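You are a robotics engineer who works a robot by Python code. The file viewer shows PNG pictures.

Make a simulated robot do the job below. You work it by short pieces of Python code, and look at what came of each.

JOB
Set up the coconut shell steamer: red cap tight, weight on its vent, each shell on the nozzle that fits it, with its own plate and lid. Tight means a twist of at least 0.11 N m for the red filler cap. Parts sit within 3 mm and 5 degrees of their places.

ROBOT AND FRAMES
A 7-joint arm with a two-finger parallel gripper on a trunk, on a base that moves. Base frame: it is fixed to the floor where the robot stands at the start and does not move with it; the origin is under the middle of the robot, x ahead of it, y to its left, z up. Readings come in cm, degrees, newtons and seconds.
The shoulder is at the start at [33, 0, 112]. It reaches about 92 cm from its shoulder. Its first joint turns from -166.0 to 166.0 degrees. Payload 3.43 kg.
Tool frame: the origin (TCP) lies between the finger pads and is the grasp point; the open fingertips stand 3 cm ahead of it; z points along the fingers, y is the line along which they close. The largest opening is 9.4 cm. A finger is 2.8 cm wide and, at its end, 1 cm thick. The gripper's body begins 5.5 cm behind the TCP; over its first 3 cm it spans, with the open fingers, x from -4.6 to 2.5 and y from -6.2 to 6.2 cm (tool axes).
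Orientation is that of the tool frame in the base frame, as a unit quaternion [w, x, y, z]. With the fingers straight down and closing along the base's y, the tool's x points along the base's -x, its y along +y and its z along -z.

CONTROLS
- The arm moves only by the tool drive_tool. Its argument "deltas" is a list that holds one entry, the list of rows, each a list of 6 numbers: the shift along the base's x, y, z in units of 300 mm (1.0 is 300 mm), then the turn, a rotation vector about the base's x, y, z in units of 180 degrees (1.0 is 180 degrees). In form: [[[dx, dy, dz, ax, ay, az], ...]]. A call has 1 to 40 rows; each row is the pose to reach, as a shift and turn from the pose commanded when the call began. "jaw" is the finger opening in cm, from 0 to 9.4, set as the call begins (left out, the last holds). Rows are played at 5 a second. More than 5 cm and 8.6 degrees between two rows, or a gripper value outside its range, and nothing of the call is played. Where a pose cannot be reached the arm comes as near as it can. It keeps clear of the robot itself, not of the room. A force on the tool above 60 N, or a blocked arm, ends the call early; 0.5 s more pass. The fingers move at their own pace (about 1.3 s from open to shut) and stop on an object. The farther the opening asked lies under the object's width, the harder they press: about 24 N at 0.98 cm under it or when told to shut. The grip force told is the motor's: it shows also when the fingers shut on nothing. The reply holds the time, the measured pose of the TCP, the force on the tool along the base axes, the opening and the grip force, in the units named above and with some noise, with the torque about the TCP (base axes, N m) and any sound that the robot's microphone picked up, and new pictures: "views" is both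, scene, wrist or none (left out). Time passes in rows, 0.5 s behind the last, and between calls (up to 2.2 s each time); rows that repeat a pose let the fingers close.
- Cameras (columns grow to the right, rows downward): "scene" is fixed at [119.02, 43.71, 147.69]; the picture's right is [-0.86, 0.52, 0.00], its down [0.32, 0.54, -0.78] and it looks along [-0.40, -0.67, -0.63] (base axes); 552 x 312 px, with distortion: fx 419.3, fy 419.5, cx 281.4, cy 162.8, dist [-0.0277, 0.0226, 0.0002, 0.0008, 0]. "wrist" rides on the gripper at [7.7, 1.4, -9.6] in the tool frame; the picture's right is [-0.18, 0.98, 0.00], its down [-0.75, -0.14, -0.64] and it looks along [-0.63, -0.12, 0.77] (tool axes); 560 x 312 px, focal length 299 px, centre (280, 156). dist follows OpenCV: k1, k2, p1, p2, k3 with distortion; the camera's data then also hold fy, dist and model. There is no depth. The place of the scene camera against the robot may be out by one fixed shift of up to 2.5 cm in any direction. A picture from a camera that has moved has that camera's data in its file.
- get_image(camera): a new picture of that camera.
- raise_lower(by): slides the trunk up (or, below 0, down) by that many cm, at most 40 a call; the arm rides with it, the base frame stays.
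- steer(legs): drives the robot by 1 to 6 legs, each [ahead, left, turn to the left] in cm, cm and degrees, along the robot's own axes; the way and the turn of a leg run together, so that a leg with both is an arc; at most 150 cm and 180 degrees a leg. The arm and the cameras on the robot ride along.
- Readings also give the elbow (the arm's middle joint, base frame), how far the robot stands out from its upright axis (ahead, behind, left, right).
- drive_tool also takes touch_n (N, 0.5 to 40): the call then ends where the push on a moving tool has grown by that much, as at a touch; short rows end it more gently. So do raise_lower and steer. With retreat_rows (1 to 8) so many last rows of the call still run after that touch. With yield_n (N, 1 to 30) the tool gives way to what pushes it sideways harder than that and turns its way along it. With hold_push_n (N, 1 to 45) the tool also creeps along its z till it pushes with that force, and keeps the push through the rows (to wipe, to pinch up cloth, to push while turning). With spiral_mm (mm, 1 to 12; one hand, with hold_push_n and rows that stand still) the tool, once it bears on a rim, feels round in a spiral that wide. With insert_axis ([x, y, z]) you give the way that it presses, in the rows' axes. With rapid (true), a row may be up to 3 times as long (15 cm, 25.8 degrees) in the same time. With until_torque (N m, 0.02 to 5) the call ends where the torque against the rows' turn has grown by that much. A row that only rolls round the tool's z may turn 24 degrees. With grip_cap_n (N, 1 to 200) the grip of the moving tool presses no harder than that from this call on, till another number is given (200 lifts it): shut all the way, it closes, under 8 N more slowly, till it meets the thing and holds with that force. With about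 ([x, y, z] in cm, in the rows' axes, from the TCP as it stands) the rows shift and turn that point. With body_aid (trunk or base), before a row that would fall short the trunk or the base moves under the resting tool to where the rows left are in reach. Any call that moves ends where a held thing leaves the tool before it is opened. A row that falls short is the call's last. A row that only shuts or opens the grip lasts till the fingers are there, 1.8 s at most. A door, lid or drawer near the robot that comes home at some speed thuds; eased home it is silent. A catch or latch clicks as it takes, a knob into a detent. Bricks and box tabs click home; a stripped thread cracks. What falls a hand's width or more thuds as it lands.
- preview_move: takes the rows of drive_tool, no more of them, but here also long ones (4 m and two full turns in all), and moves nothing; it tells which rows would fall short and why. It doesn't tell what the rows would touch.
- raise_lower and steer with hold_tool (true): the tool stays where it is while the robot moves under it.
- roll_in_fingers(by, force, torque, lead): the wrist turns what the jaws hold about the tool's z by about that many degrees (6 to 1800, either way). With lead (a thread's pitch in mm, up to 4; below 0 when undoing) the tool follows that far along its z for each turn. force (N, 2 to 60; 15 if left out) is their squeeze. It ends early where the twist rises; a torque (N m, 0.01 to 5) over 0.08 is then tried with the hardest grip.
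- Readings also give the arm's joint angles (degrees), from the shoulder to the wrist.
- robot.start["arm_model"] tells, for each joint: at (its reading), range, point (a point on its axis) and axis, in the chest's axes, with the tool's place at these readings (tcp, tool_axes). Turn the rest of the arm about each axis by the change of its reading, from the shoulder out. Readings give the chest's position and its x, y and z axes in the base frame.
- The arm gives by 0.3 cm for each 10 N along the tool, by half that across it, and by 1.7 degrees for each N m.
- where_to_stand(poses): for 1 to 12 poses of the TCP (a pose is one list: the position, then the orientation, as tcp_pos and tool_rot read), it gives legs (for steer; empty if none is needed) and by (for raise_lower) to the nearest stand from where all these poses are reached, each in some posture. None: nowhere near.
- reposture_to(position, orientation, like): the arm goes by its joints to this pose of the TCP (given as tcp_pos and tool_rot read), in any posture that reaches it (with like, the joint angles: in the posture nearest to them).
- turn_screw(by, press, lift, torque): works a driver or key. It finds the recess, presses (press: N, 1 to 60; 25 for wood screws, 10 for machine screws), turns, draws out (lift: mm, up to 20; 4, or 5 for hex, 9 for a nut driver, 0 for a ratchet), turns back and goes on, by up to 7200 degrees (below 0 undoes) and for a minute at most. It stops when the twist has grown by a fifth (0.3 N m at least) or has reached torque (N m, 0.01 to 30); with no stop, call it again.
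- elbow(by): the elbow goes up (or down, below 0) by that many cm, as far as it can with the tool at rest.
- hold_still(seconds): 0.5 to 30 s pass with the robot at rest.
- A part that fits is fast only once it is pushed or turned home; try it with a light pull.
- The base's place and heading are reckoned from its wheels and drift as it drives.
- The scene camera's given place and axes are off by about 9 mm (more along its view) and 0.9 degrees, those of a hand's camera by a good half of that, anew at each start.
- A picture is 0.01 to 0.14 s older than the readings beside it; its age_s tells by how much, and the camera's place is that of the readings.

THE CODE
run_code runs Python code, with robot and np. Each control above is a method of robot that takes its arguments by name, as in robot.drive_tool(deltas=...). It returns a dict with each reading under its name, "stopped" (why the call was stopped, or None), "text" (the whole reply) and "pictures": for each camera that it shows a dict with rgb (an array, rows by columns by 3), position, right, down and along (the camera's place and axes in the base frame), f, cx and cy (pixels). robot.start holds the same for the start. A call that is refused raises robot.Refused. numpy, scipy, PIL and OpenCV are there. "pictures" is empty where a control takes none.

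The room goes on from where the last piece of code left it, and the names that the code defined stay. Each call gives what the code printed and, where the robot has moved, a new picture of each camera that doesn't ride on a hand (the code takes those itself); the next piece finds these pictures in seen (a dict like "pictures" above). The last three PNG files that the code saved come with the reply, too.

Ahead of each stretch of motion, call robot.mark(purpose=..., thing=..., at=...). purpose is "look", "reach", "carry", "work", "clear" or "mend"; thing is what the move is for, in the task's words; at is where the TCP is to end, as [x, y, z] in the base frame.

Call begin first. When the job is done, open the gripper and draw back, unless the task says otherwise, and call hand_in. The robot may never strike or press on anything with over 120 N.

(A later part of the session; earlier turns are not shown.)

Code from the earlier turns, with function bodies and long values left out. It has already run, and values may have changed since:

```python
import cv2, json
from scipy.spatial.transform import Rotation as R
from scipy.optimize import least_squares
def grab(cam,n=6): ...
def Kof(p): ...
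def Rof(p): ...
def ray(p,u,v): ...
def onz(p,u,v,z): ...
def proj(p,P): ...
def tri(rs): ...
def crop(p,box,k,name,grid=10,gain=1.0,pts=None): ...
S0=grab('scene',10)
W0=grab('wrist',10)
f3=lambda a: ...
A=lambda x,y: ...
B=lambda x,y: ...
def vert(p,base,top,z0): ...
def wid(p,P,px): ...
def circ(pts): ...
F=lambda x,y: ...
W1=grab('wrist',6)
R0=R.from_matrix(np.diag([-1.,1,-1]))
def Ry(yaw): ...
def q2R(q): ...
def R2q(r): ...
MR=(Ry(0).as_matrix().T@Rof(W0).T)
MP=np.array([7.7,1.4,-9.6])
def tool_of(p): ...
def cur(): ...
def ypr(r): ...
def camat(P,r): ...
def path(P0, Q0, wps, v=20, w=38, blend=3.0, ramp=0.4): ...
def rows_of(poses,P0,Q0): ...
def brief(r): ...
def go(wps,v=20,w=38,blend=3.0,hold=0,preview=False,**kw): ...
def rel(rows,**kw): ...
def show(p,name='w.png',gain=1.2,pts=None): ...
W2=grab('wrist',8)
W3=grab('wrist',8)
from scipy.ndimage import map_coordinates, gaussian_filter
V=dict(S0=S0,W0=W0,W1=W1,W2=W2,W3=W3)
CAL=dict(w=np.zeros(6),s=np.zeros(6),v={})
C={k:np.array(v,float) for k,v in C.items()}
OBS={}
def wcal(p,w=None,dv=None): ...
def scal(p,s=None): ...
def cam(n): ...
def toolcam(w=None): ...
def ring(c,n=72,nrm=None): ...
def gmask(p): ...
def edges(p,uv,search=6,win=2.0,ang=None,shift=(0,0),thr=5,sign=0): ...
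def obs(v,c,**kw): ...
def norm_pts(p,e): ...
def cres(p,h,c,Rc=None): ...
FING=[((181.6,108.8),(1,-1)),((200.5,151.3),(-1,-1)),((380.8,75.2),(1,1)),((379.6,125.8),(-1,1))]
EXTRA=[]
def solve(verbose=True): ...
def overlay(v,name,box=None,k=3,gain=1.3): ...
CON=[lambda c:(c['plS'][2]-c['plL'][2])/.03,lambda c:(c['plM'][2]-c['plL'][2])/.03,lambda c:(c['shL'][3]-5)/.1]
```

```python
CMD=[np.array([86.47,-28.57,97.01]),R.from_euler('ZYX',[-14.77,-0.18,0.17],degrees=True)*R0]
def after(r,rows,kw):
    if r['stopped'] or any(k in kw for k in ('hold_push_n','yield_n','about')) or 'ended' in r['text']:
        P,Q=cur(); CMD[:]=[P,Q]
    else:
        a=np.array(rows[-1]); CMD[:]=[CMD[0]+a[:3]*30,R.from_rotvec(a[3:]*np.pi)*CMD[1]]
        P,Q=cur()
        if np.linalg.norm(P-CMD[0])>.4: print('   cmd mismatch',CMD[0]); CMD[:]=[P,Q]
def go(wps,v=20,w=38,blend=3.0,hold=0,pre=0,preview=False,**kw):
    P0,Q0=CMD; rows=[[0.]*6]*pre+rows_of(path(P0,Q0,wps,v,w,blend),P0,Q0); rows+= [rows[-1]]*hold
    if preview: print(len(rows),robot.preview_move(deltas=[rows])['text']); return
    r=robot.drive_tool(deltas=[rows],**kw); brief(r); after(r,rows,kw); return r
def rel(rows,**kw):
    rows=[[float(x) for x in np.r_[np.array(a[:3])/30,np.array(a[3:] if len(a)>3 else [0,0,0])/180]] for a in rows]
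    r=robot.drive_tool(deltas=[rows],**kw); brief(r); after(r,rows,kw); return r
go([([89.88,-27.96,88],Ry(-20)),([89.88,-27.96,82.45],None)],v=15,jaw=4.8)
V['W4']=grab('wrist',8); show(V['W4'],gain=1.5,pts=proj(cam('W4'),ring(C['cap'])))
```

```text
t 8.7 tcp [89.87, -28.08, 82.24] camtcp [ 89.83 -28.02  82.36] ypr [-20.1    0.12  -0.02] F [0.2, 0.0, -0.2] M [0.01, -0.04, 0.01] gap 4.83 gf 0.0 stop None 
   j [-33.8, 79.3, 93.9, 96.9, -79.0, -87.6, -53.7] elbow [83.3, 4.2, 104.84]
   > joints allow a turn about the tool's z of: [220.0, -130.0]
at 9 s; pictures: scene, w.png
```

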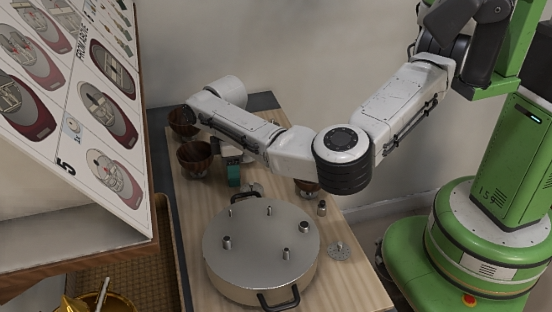

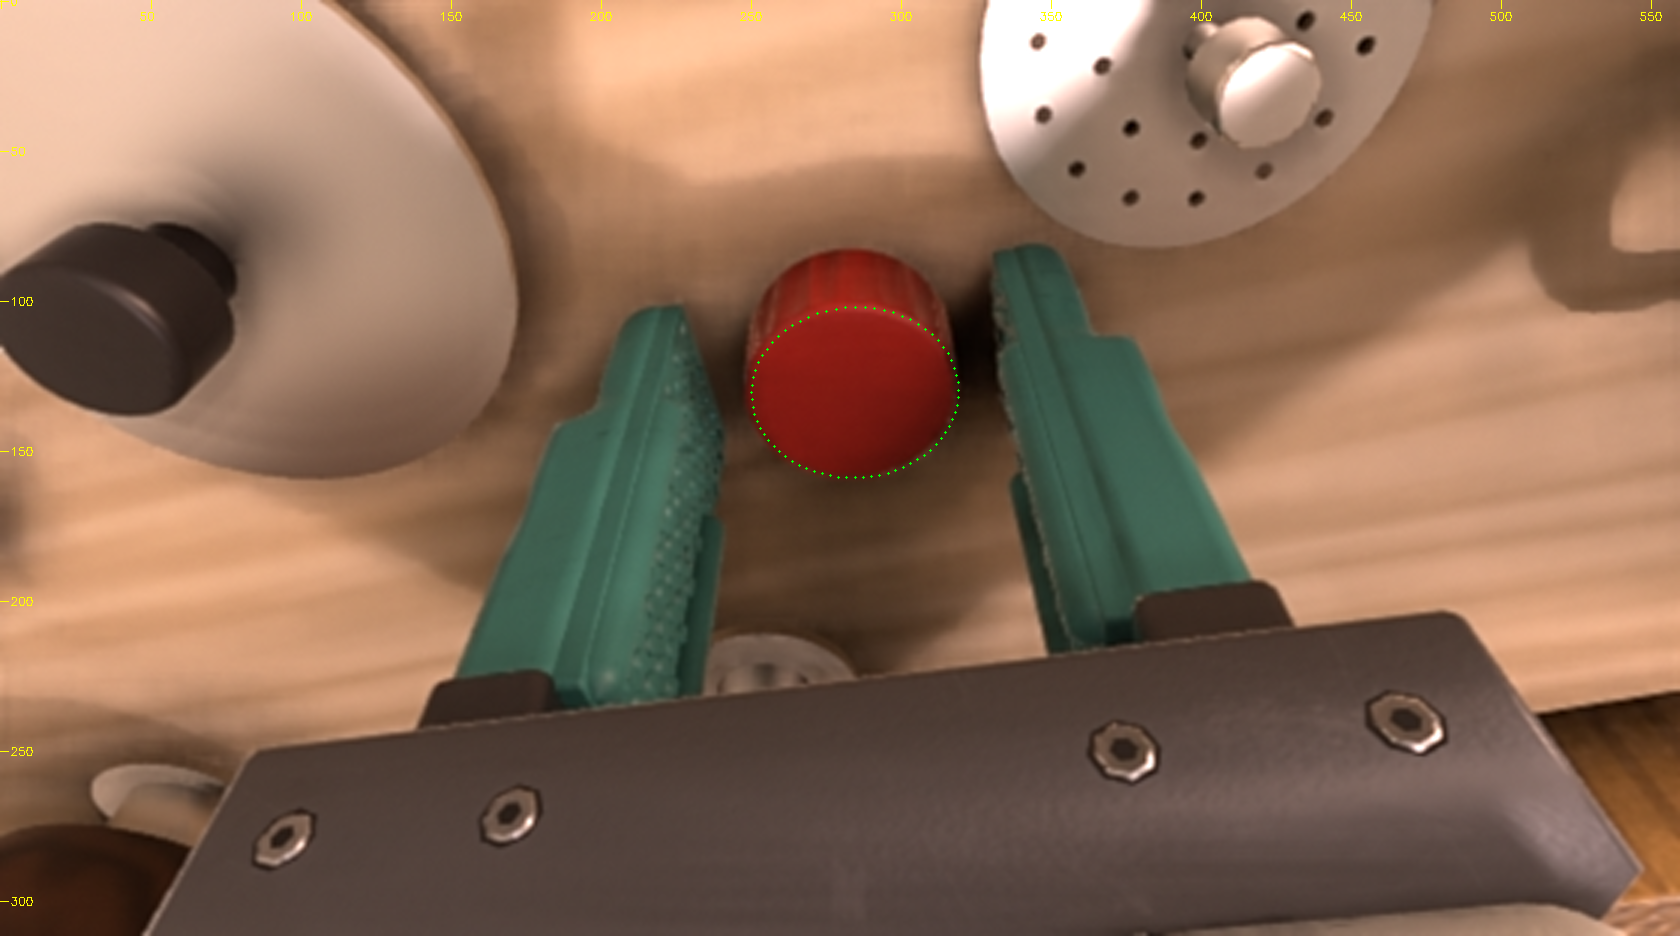

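```python
for c in ('cap','lidS','plL'): obs('W4',c,search=4,thr=3)
for k in [('W2','shM'),('W3','shM'),('S0','shL'),('S0','shM')]: OBS.pop(k,None)
CON=CON[:2]
C['pot']=np.array([95.9,-2.7,85,11.6])
obs('W2','pot',search=6,thr=10,ang=[(200,300)]);obs('W3','pot',search=6,thr=10)
sc=cam('S0')
NZ={}
for n,b,t,wpx in [('vent',B(364,288),B(362,241),26),('nS',B(672,277),B(676,213),36),('nM',B(810,622),B(810,553),56),('nL',B(338,535),B(333,464),72),('neck',B(951,395),B(953,352),90)]:
    P,T=vert(sc,b,t,85); print(n,P,T,round(wid(sc,T,wpx/8),2)); NZ[n]=T
print('neck',tri([ray(sc,*B(953,352)),ray(cam('W2'),*F(1609,433))]),'nM',tri([ray(sc,*B(810,553)),ray(cam('W2'),*F(1657,563))]))
solve(); overlay('W4','a.png');overlay('W2','b.png')
```

```text
none W2 pot
none W3 pot
vent [ 98.56 -11.32  85.  ] [ 98.51 -11.29  86.74] 0.67
nS [91.43 -7.61 85.  ] [91.33 -7.55 87.37] 0.93
nM [94.16  3.74 85.  ] [94.2   3.72 87.55] 1.3
nL [102.66  -4.26  85.  ] [102.6   -4.24  87.6 ] 1.71
neck [87.37 -0.5  85.  ] [87.39 -0.52 86.6 ] 2.25
neck (array([87.67,  0.02, 87.25]), [np.float64(0.09090147727451105), np.float64(0.09090147727447316)]) nM (array([94.45,  4.26, 88.26]), [np.float64(0.08842309059728522), np.float64(0.08842309059729768)])
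S0:lidL n57 -0.01/0.14 | S0:lidS n54 -0.07/0.13 | S0:lidM n62 -0.01/0.15 | S0:plS n66 0.18/0.18 | S0:plM n63 -0.08/0.13 | S0:plL n41 0.11/0.12 | S0:cap n68 -0.03/0.10 | S0:pot n32 0.00/0.20 | S0:shS n30 -0.00/0.10 | W0:lidL n66 -0.06/0.09 | W0:lidS n46 -0.00/0.10 | W0:lidM n69 0.04/0.11 | W0:plS n65 -0.10/0.18 | W0:plM n38 0.12/0.18 | W1:lidL n69 -0.02/0.10 | W1:plS n59 0.08/0.26 | W2:lidL n57 0.02/0.11 | W2:lidS n71 -0.03/0.13 | W2:lidM n54 -0.00/0.08 | W2:plS n40 -0.06/0.25 | W2:plM n29 0.00/0.18 | W2:plL n72 -0.12/0.23 | W2:cap n67 -0.09/0.15 | W2:shS n28 -0.02/0.09 | W3:lidL n51 0.08/0.14 | W3:lidS n44 0.10/0.11 | W3:plL n41 0.04/0.08 | W3:cap n71 -0.06/0.11 | W4:cap n65 0.06/0.26 | W4:lidS n36 -0.03/0.22 | W4:plL n40 -0.00/0.07 | 
w [ 0.09 -0.2   0.02 -0.45  0.36 -0.23] sd [0.06 0.04 0.09 0.08 0.08 0.11] 
s [1.8  1.63 1.38 0.81 0.32 0.09]
{'W0': array([ 0.14, -0.09,  0.03, -0.07,  0.01,  0.24]), 'W1': array([ 0.02,  0.  ,  0.  ,  0.  , -0.04,  0.01]), 'W2': array([-0.01,  0.02,  0.01,  0.07,  0.01,  0.01]), 'W3': array([-0.05, -0.01, -0.01,  0.02,  0.07,  0.02]), 'W4': array([ 0.04, -0.01, -0.01, -0.01, -0.02, -0.03])}
cap [ 89.76 -27.94  80.79   1.58] [0.07 0.05 0.11 0.01]
lidL [ 80.48 -46.54  79.94   5.3 ] [0.07 0.06 0.11 0.01]
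lidM [ 74.51 -28.55  80.     4.79] [0.07 0.05 0.11 0.01]
lidS [ 83.35 -34.92  79.94   4.3 ] [0.06 0.05 0.1  0.01]
plL [ 88.16 -21.65  79.28   2.9 ] [0.07 0.05 0.11 0.01]
plM [81.04  3.91 79.27  2.56] [0.1  0.09 0.11 0.01]
plS [ 70.04 -42.95  79.26   2.12] [0.07 0.06 0.11 0.01]
pot [95.76 -2.78 85.11 11.57] [0.9  1.71 2.27 0.41]
shS [ 76.77 -13.75  85.7    4.06] [0.08 0.07 0.11 0.03]
at 9 s; pictures: a.png, b.png
```

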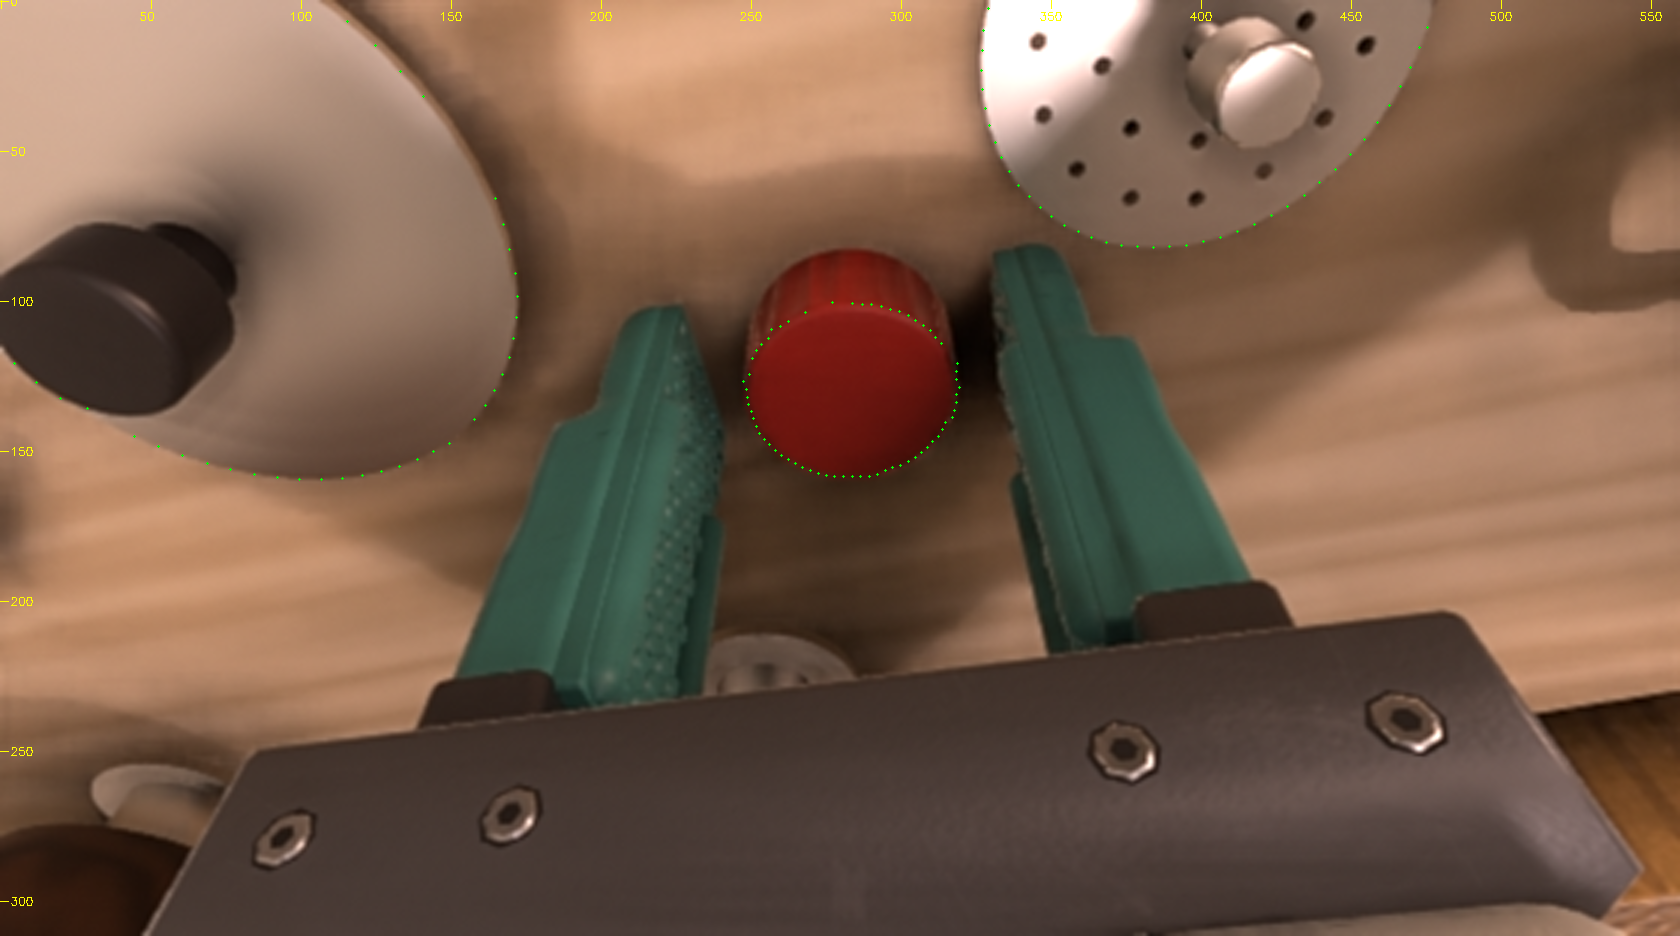

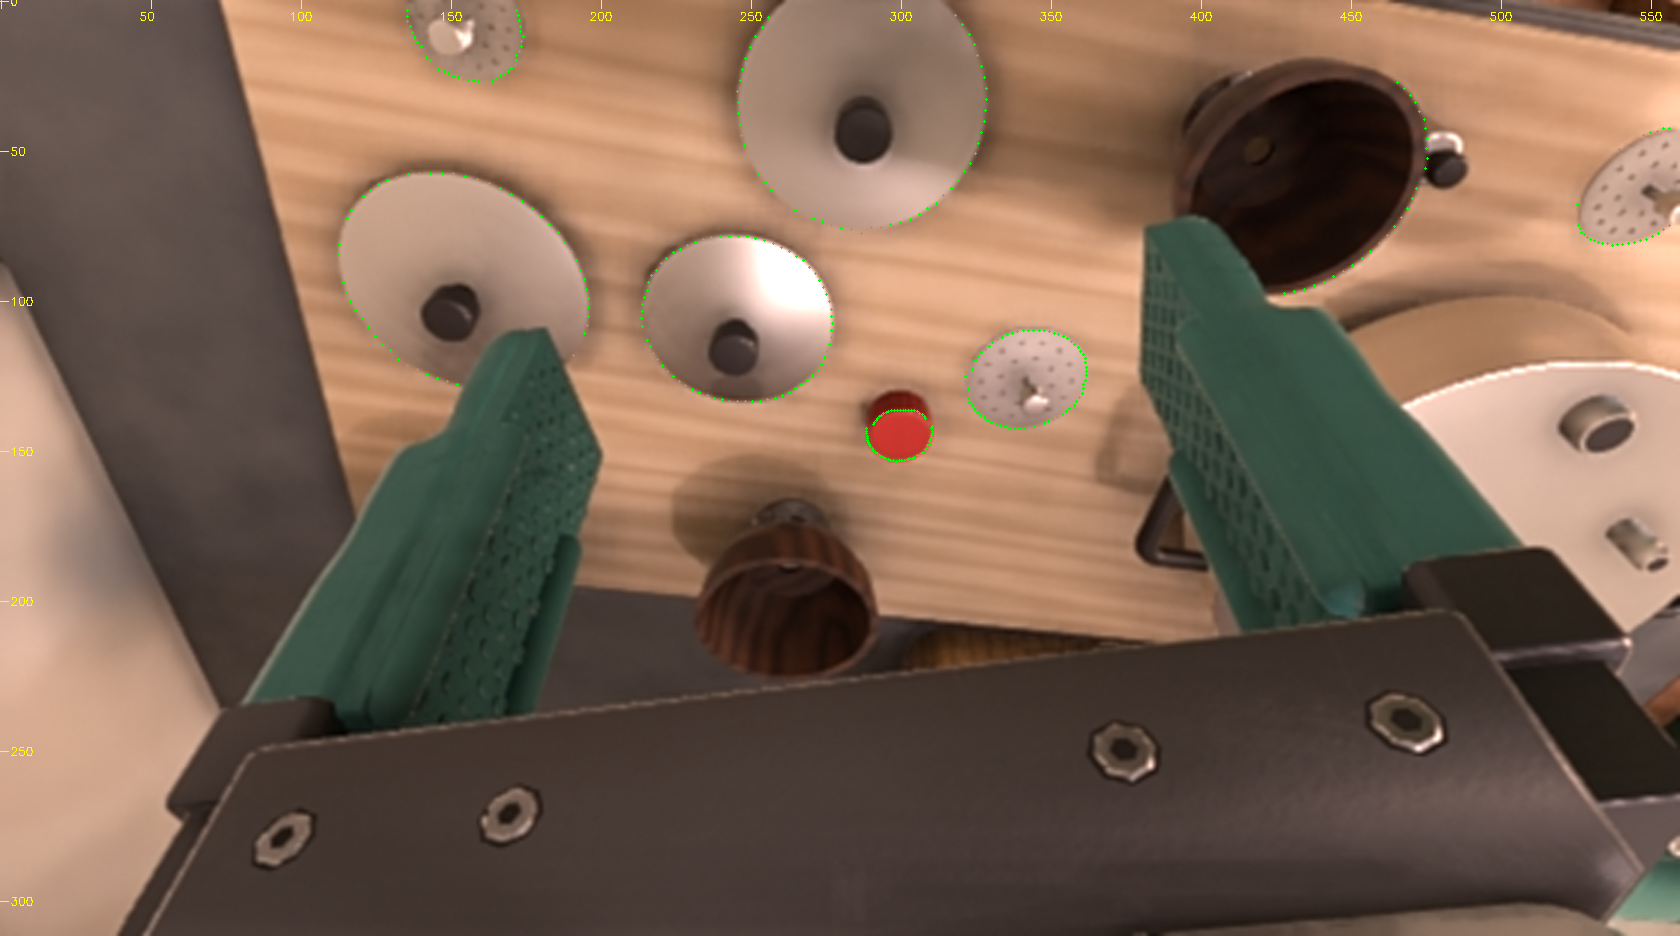

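```python
r=rel([[-.07,.06,0]]*4,jaw=0)
if 2.7<r['finger_gap']<3.4:
    robot.mark(purpose='carry',thing='red cap',at=[87.6,-0.1,89.8])
    go([([89.7,-27.5,91],Ry(-5)),([88.3,-15,98],Ry(50))],blend=4)
    V['W5']=grab('wrist',8); show(V['W5'],gain=1.1)
```

```text
t 10.9 tcp [89.79, -27.96, 82.3] camtcp [ 89.7  -27.99  82.48] ypr [-20.14   0.16   0.  ] F [-0.9, 0.3, 4.5] M [0.06, 0.01, 0.0] gap 3.13 gf 23.9 stop None 
   j [-34.0, 79.4, 93.9, 97.3, -79.0, -87.7, -53.8] elbow [83.23, 3.84, 104.87]
   > mean force: [-0.06, 0.05, 1.28]
   > joints allow a turn about the tool's z of: [220.0, -130.0]
t 13.8 tcp [88.17, -14.99, 97.78] camtcp [ 88.21 -14.88  98.01] ypr [49.96  0.23  0.16] F [-0.1, 0.0, 0.4] M [0.01, 0.0, -0.02] gap 3.13 gf 24.5 stop None 
   j [-51.7, 81.9, 72.8, 110.0, -88.4, -108.8, -116.9] elbow [78.42, 14.87, 107.98]
   > joints allow a turn about the tool's z of: [150.0, -50.0]
at 14 s; pictures: scene, w.png
```

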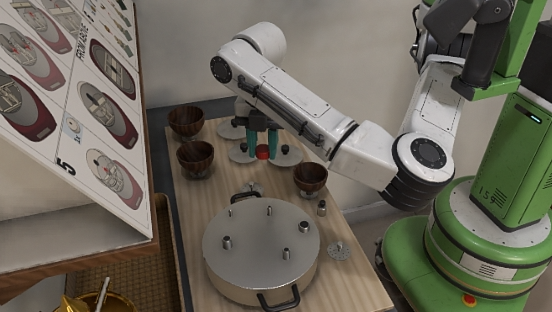

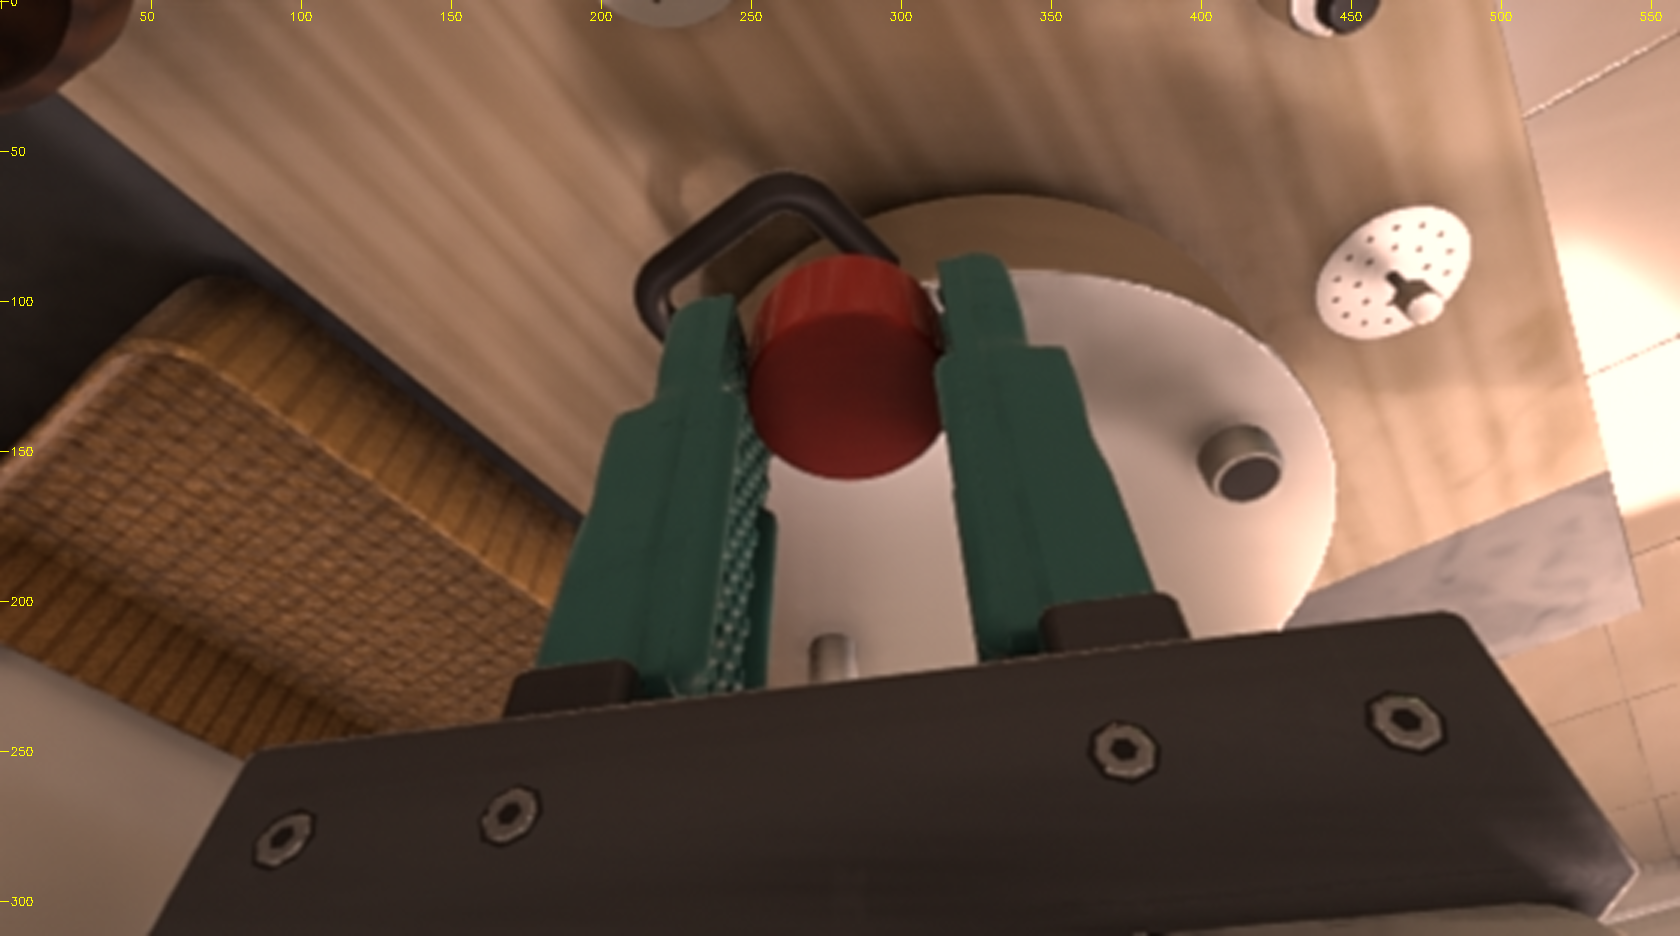

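```python
def prev(poses): print(robot.preview_move(deltas=[poses])['text'])
d=(np.array([87.6,-.1,89.8])-CMD[0])/30
prev([[*d,0,0,a/180] for a in (60,0,-60,-90,-120,-150,-179,-210,-240,-260)])
C['pot']=np.array([96.0,-2.3,85.7,11.46]);C['neck']=np.array([87.6,0,87.25,0.98])
obs('W5','neck',search=5,win=1.5,sign=1);obs('W2','neck',search=3,win=1.5,sign=1);obs('S0','neck',search=2,win=1.5,sign=1)
obs('W5','plM',search=5);obs('W5','pot',search=4,ang=[(-90,40)],thr=10)
obs('W2','pot',search=3,thr=10,ang=[(180,330)]);obs('W3','pot',search=3,thr=10)
solve(); overlay('W5','a.png',gain=1)
```

```text
every row is in reach
S0:lidL n57 -0.03/0.12 | S0:lidS n54 -0.04/0.13 | S0:lidM n62 -0.01/0.14 | S0:plS n66 0.19/0.19 | S0:plM n63 0.04/0.12 | S0:plL n41 0.08/0.11 | S0:cap n68 -0.03/0.10 | S0:pot n32 -0.01/0.20 | S0:shS n30 0.00/0.08 | W0:lidL n66 -0.05/0.09 | W0:lidS n46 -0.00/0.10 | W0:lidM n69 0.06/0.09 | W0:plS n65 -0.09/0.16 | W0:plM n38 0.18/0.23 | W1:lidL n69 -0.02/0.10 | W1:plS n59 0.06/0.27 | W2:lidL n57 0.00/0.10 | W2:lidS n71 -0.06/0.15 | W2:lidM n54 -0.02/0.07 | W2:plS n40 -0.06/0.24 | W2:plM n29 0.24/0.24 | W2:plL n72 -0.14/0.25 | W2:cap n67 -0.10/0.18 | W2:shS n28 -0.03/0.10 | W3:lidL n51 0.08/0.13 | W3:lidS n44 0.09/0.11 | W3:plL n41 0.04/0.08 | W3:cap n71 -0.06/0.11 | W4:cap n65 0.06/0.25 | W4:lidS n36 -0.03/0.22 | W4:plL n40 0.01/0.07 | W5:neck n34 0.07/0.08 | W2:neck n47 -0.12/0.13 | S0:neck n72 0.02/0.14 | W5:plM n72 -0.15/0.17 | W5:pot n10 -0.12/0.21 | W2:pot n10 0.05/0.12 | W3:pot n7 0.12/0.50 | 
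w [ 0.16 -0.2  -0.08 -0.47  0.43 -0.24] sd [0.05 0.04 0.08 0.07 0.07 0.1 ] 
s [1.63 1.92 1.56 0.75 0.19 0.1 ]
{'W0': array([ 0.1 , -0.09,  0.07, -0.03, -0.03,  0.22]), 'W1': array([ 0.02, -0.  ,  0.01, -0.01, -0.06,  0.  ]), 'W2': array([-0.  ,  0.04,  0.02,  0.11,  0.  ,  0.  ]), 'W3': array([-0.05, -0.01,  0.  ,  0.04,  0.05,  0.02]), 'W4': array([ 0.03,  0.01, -0.03, -0.01, -0.02, -0.04]), 'W5': array([-0.01, -0.04, -0.02, -0.12, -0.02,  0.03])}
cap [ 89.69 -27.89  80.85   1.58] [0.05 0.04 0.09 0.01]
lidL [ 80.4 -46.5  80.    5.3] [0.06 0.05 0.1  0.01]
lidM [ 74.43 -28.49  80.06   4.8 ] [0.05 0.04 0.1  0.01]
lidS [ 83.28 -34.88  80.     4.31] [0.05 0.04 0.09 0.01]
neck [87.51  0.1  87.45  0.84] [0.06 0.06 0.09 0.01]
plL [ 88.09 -21.58  79.34   2.9 ] [0.05 0.04 0.1  0.01]
plM [80.99  4.08 79.33  2.54] [0.07 0.07 0.1  0.01]
plS [ 69.95 -42.91  79.32   2.13] [0.06 0.05 0.1  0.01]
pot [96.1  -1.98 86.1  11.42] [0.07 0.07 0.09 0.03]
shS [ 76.7  -13.66  85.77   4.05] [0.05 0.05 0.1  0.03]
at 14 s; pictures: scene, a.png
```

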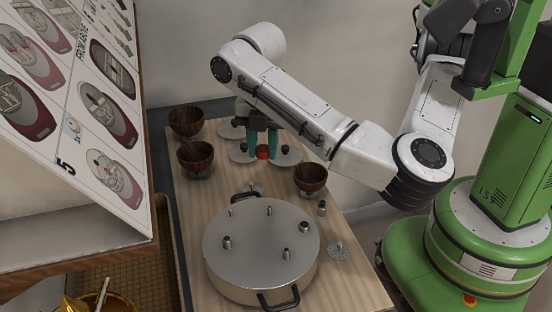

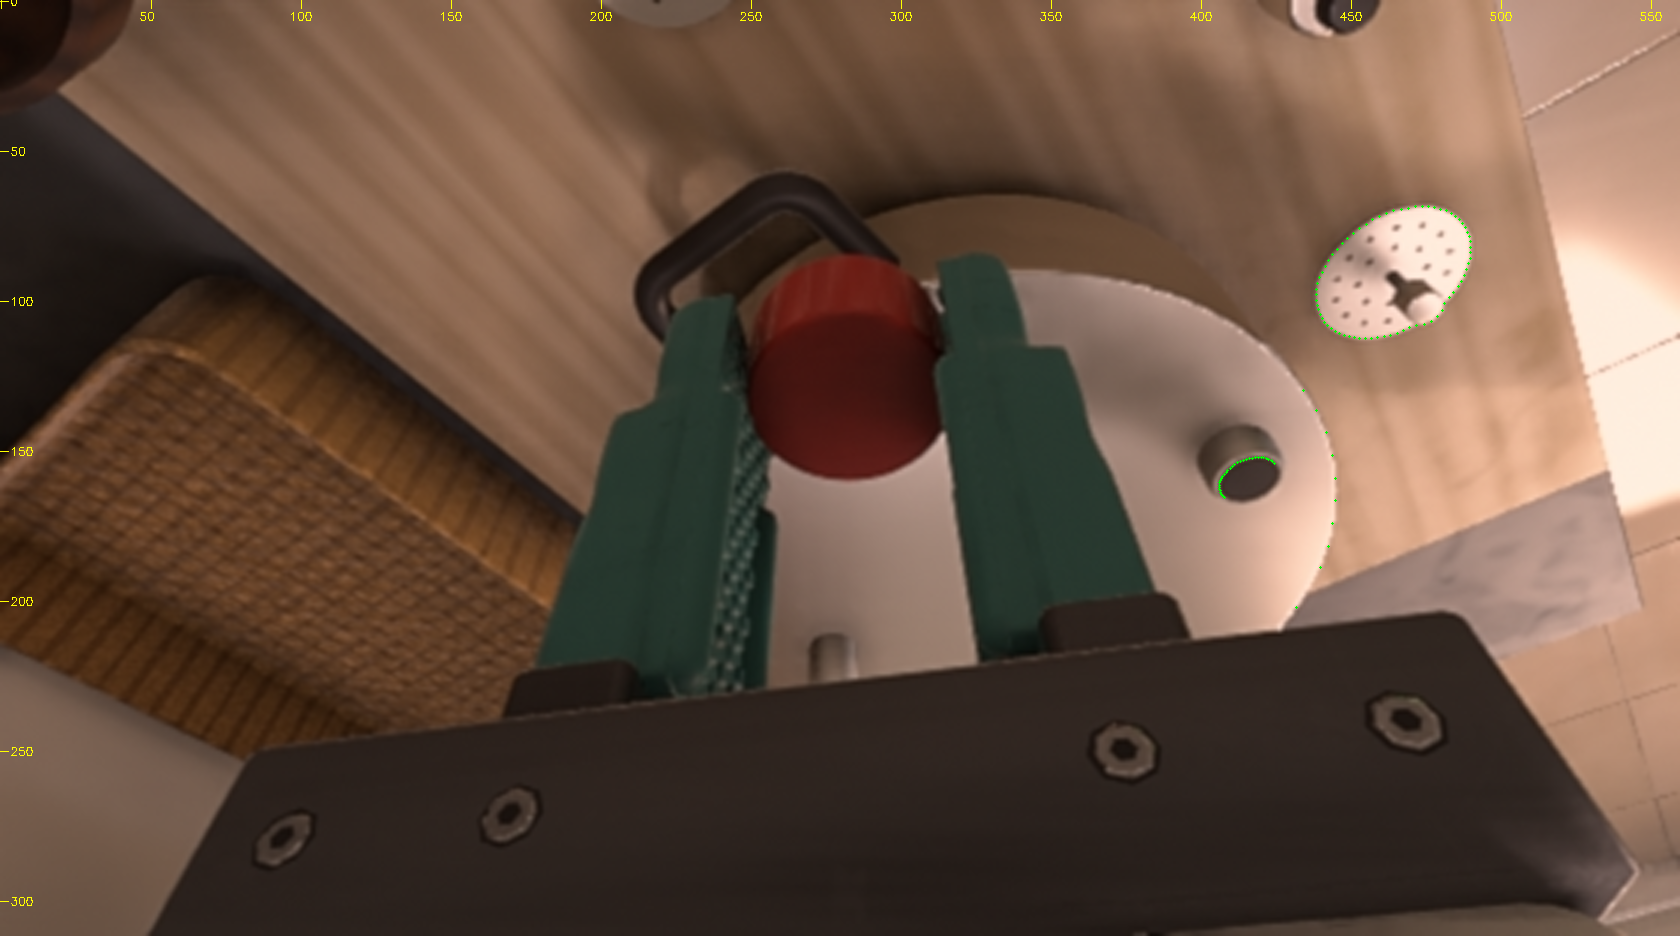

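```python
go([([87.55,0.1,96],Ry(110))])
V['W6']=grab('wrist',8); show(V['W6'],gain=1.1,pts=proj(cam('W6'),ring(C['neck'])))
```

```text
t 16.2 tcp [87.68, 0.18, 95.85] camtcp [87.43  0.38 95.96] ypr [110.12   0.03  -0.01] F [-0.2, 0.6, -0.1] M [0.01, 0.01, 0.0] gap 3.13 gf 24.2 stop None 
   j [-74.8, 80.6, 75.2, 112.2, -86.7, -107.1, -155.7] elbow [67.42, 24.74, 106.63]
   > joints allow a turn about the tool's z of: [40.0, -10.0]
at 16 s; pictures: scene, w.png
```

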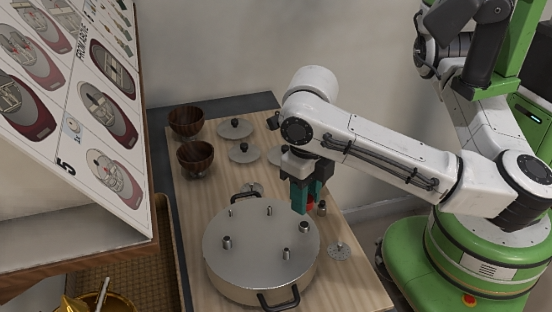

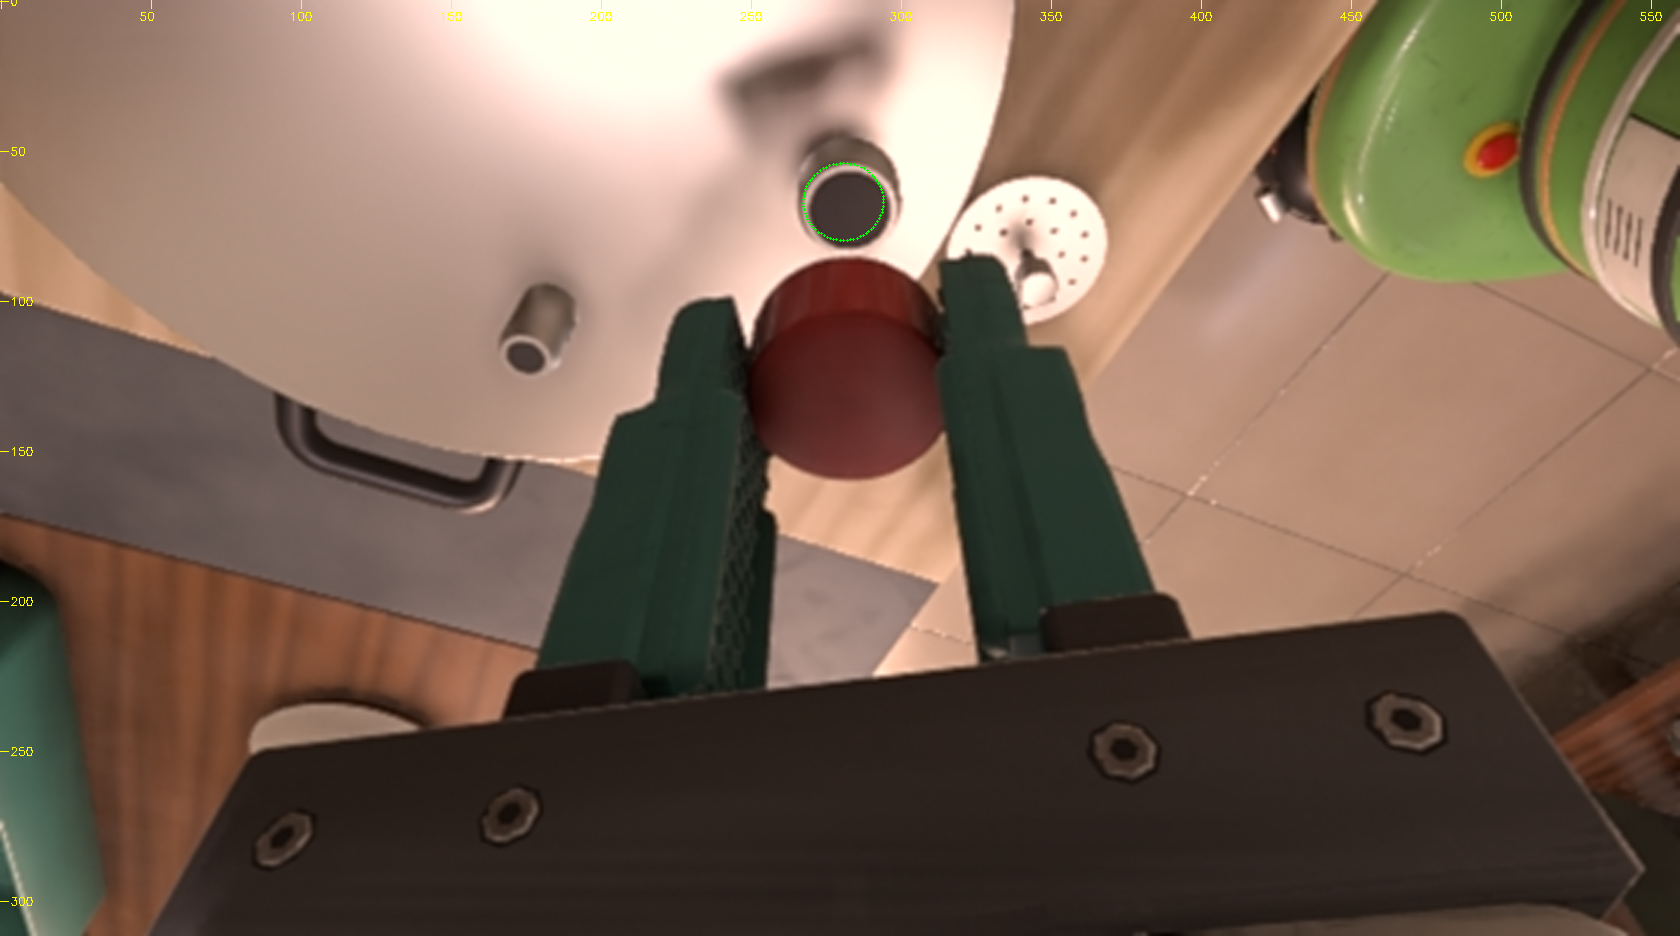

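```python
C['nM']=np.array([94.3,4.35,88.45,0.45])
for v in ('W5','W2','W6'): obs(v,'neck',search=3,win=1.2,sign=1)
obs('W6','plM',search=5);obs('W6','pot',search=4,thr=10)
for v in ('S0','W2','W6'): obs(v,'nM',search=3,win=1.2,sign=1)
solve(); overlay('W6','a.png',gain=1)
tc=toolcam(); tc['rgb']=V['W6']['rgb']
def inhand(p,c,fix_r=True,**kw):
    tc=toolcam(); e=edges(p,proj(tc,ring(c)),**kw); h=norm_pts(tc,e)
    o=least_squares(lambda x:cres(tc,h,np.r_[x,c[3]]),c[:3],loss='cauchy',f_scale=.4); return o.x,np.median(abs(o.fun)),e
x,m,e=inhand(V['W6'],[0,0,1.6,1.58],search=3,thr=3); print(x,m,len(e))
x,m,e=inhand(V['W5'],[0,0,1.6,1.58],search=3,thr=3); print(x,m,len(e))
print(CMD[0],ypr(CMD[1]))
```

```text
S0:lidL n57 -0.03/0.12 | S0:lidS n54 -0.03/0.12 | S0:lidM n62 -0.02/0.14 | S0:plS n66 0.19/0.19 | S0:plM n63 0.01/0.11 | S0:plL n41 0.11/0.13 | S0:cap n68 -0.05/0.11 | S0:pot n32 0.12/0.28 | S0:shS n30 -0.02/0.11 | W0:lidL n66 -0.07/0.08 | W0:lidS n46 -0.02/0.10 | W0:lidM n69 0.06/0.10 | W0:plS n65 -0.09/0.16 | W0:plM n38 0.18/0.24 | W1:lidL n69 -0.02/0.10 | W1:plS n59 0.05/0.28 | W2:lidL n57 -0.02/0.10 | W2:lidS n71 -0.05/0.15 | W2:lidM n54 -0.03/0.08 | W2:plS n40 -0.08/0.24 | W2:plM n29 0.23/0.23 | W2:plL n72 -0.18/0.27 | W2:cap n67 -0.10/0.16 | W2:shS n28 -0.02/0.09 | W3:lidL n51 0.09/0.14 | W3:lidS n44 0.10/0.11 | W3:plL n41 0.02/0.08 | W3:cap n71 -0.06/0.12 | W4:cap n65 0.06/0.26 | W4:lidS n36 -0.03/0.22 | W4:plL n40 0.01/0.07 | W5:neck n72 0.04/0.09 | W2:neck n72 -0.24/0.24 | S0:neck n72 -0.08/0.14 | W5:plM n72 -0.08/0.11 | W5:pot n10 -0.12/0.23 | W2:pot n10 0.07/0.10 | W3:pot n7 0.17/0.58 | W6:neck n72 0.08/0.08 | W6:plM n51 -0.05/0.09 | W6:pot n19 -0.01/0.18 | S0:nM n72 -0.02/0.12 | W2:nM n71 -0.20/0.20 | W6:nM n36 0.08/0.08 | 
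w [ 0.27 -0.17 -0.2  -0.41  0.41 -0.34] sd [0.03 0.03 0.07 0.06 0.06 0.09] 
s [1.21 2.17 1.38 0.59 0.13 0.28]
{'W0': array([ 0.1 , -0.11,  0.05, -0.04, -0.02,  0.2 ]), 'W1': array([ 0.02, -0.02,  0.01, -0.04, -0.06, -0.02]), 'W2': array([0.  , 0.06, 0.  , 0.11, 0.02, 0.01]), 'W3': array([-0.05,  0.  , -0.  ,  0.07,  0.03,  0.05]), 'W4': array([ 0.03,  0.01, -0.05, -0.01, -0.02, -0.03]), 'W5': array([-0.03, -0.02, -0.01, -0.1 , -0.01,  0.05]), 'W6': array([ 0.03, -0.03,  0.04, -0.01, -0.01, -0.05])}
cap [ 89.61 -27.83  80.93   1.58] [0.04 0.04 0.09 0.01]
lidL [ 80.35 -46.49  80.09   5.31] [0.06 0.05 0.09 0.01]
lidM [ 74.35 -28.48  80.12   4.8 ] [0.04 0.03 0.09 0.01]
lidS [ 83.2  -34.84  80.08   4.31] [0.04 0.04 0.08 0.01]
nM [94.08  4.42 88.49  0.41] [0.05 0.05 0.08 0.01]
neck [87.39  0.18 87.49  0.86] [0.04 0.04 0.08 0.  ]
plL [ 88.   -21.52  79.41   2.91] [0.04 0.03 0.09 0.01]
plM [80.85  4.09 79.38  2.54] [0.04 0.04 0.09 0.01]
plS [ 69.9  -42.92  79.39   2.13] [0.05 0.05 0.09 0.01]
pot [95.97 -1.89 86.14 11.4 ] [0.05 0.05 0.08 0.02]
shS [ 76.59 -13.61  85.81   4.06] [0.03 0.04 0.09 0.03]
[0.16 0.03 1.43] 0.16088931595749104 56
[0.08 0.01 1.53] 0.15391614711703983 45
[87.55  0.1  96.  ] [110.   0.   0.]
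at 16 s; pictures: a.png
```

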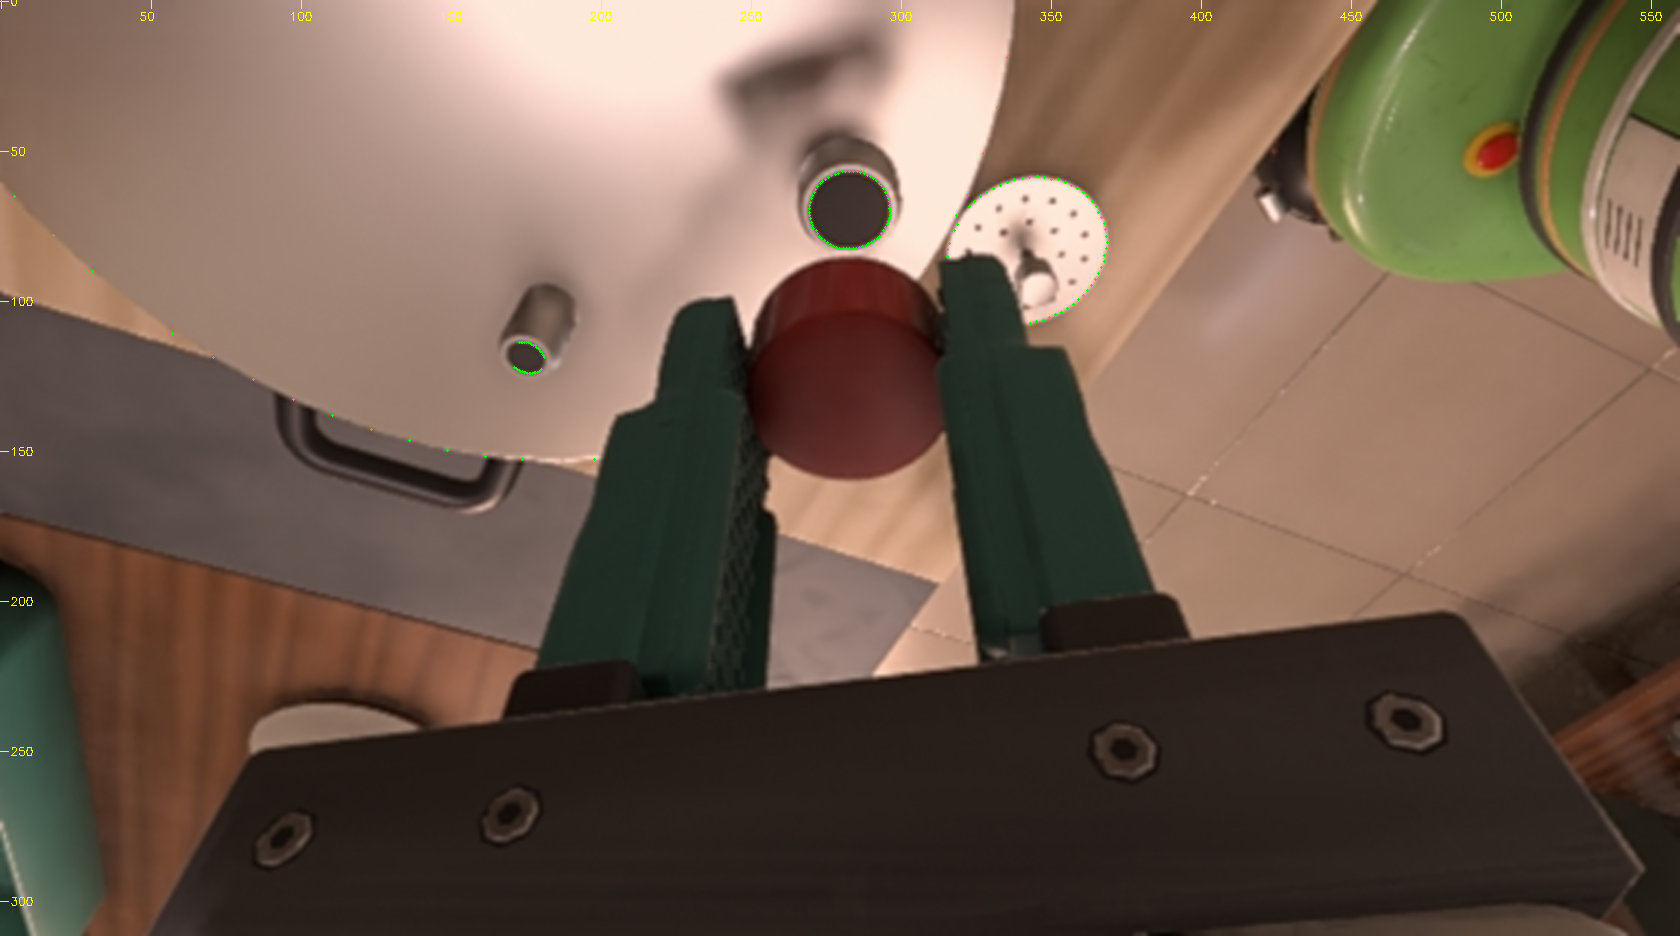

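```python
go([([87.45,0.15,91.2],Ry(110))],v=10)
def fine(target,n=3,Q=None,**kw):
    P,Qm=cur(); d=np.array(target)-P; a=np.zeros(3) if Q is None else np.degrees((Q*Qm.inv()).as_rotvec())
    return rel([[d[0],d[1],d[2]*(i/n if i else .04),*a] for i in range(n+1)],**kw)
r=fine([87.37,0.28,88.9],n=7,touch_n=4)
V['W7']=grab('wrist',4); show(V['W7'],gain=1.1)
S=grab('scene',6); crop(S,(255,170,365,270),8,'s.png',gain=1.3)
```

```text
t 17.7 tcp [87.26, 0.21, 91.03] camtcp [87.31  0.27 91.29] ypr [110.01   0.07  -0.05] F [-0.2, -0.2, -0.1] M [0.04, -0.01, -0.05] gap 3.13 gf 24.1 stop None 
   j [-76.9, 81.6, 84.1, 113.2, -84.6, -98.6, -155.4] elbow [66.76, 25.57, 106.96]
   > joints allow a turn about the tool's z of: [10.0, -20.0]
t 19.4 tcp [87.55, 0.23, 89.92] camtcp [87.36  0.26 90.17] ypr [109.95   0.04  -0.  ] F [0.2, 0.1, 1.5] M [-0.02, 0.01, 0.01] gap 3.13 gf 23.8 stop stopped in row 6: the force on the tool changed by as much as was asked; the commanded pose now lies on the row's line, as far along as the tool got 
   j [-77.0, 80.6, 85.1, 112.9, -83.2, -98.1, -155.0] elbow [66.35, 25.01, 106.44]
   > joints allow a turn about the tool's z of: [40.0, -20.0]
   > stopped in row 6: the force on the tool changed by as much as was asked; the commanded pose now lies on the row's line, as far along as the tool got
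at 19 s; pictures: scene, w.png, s.png
```

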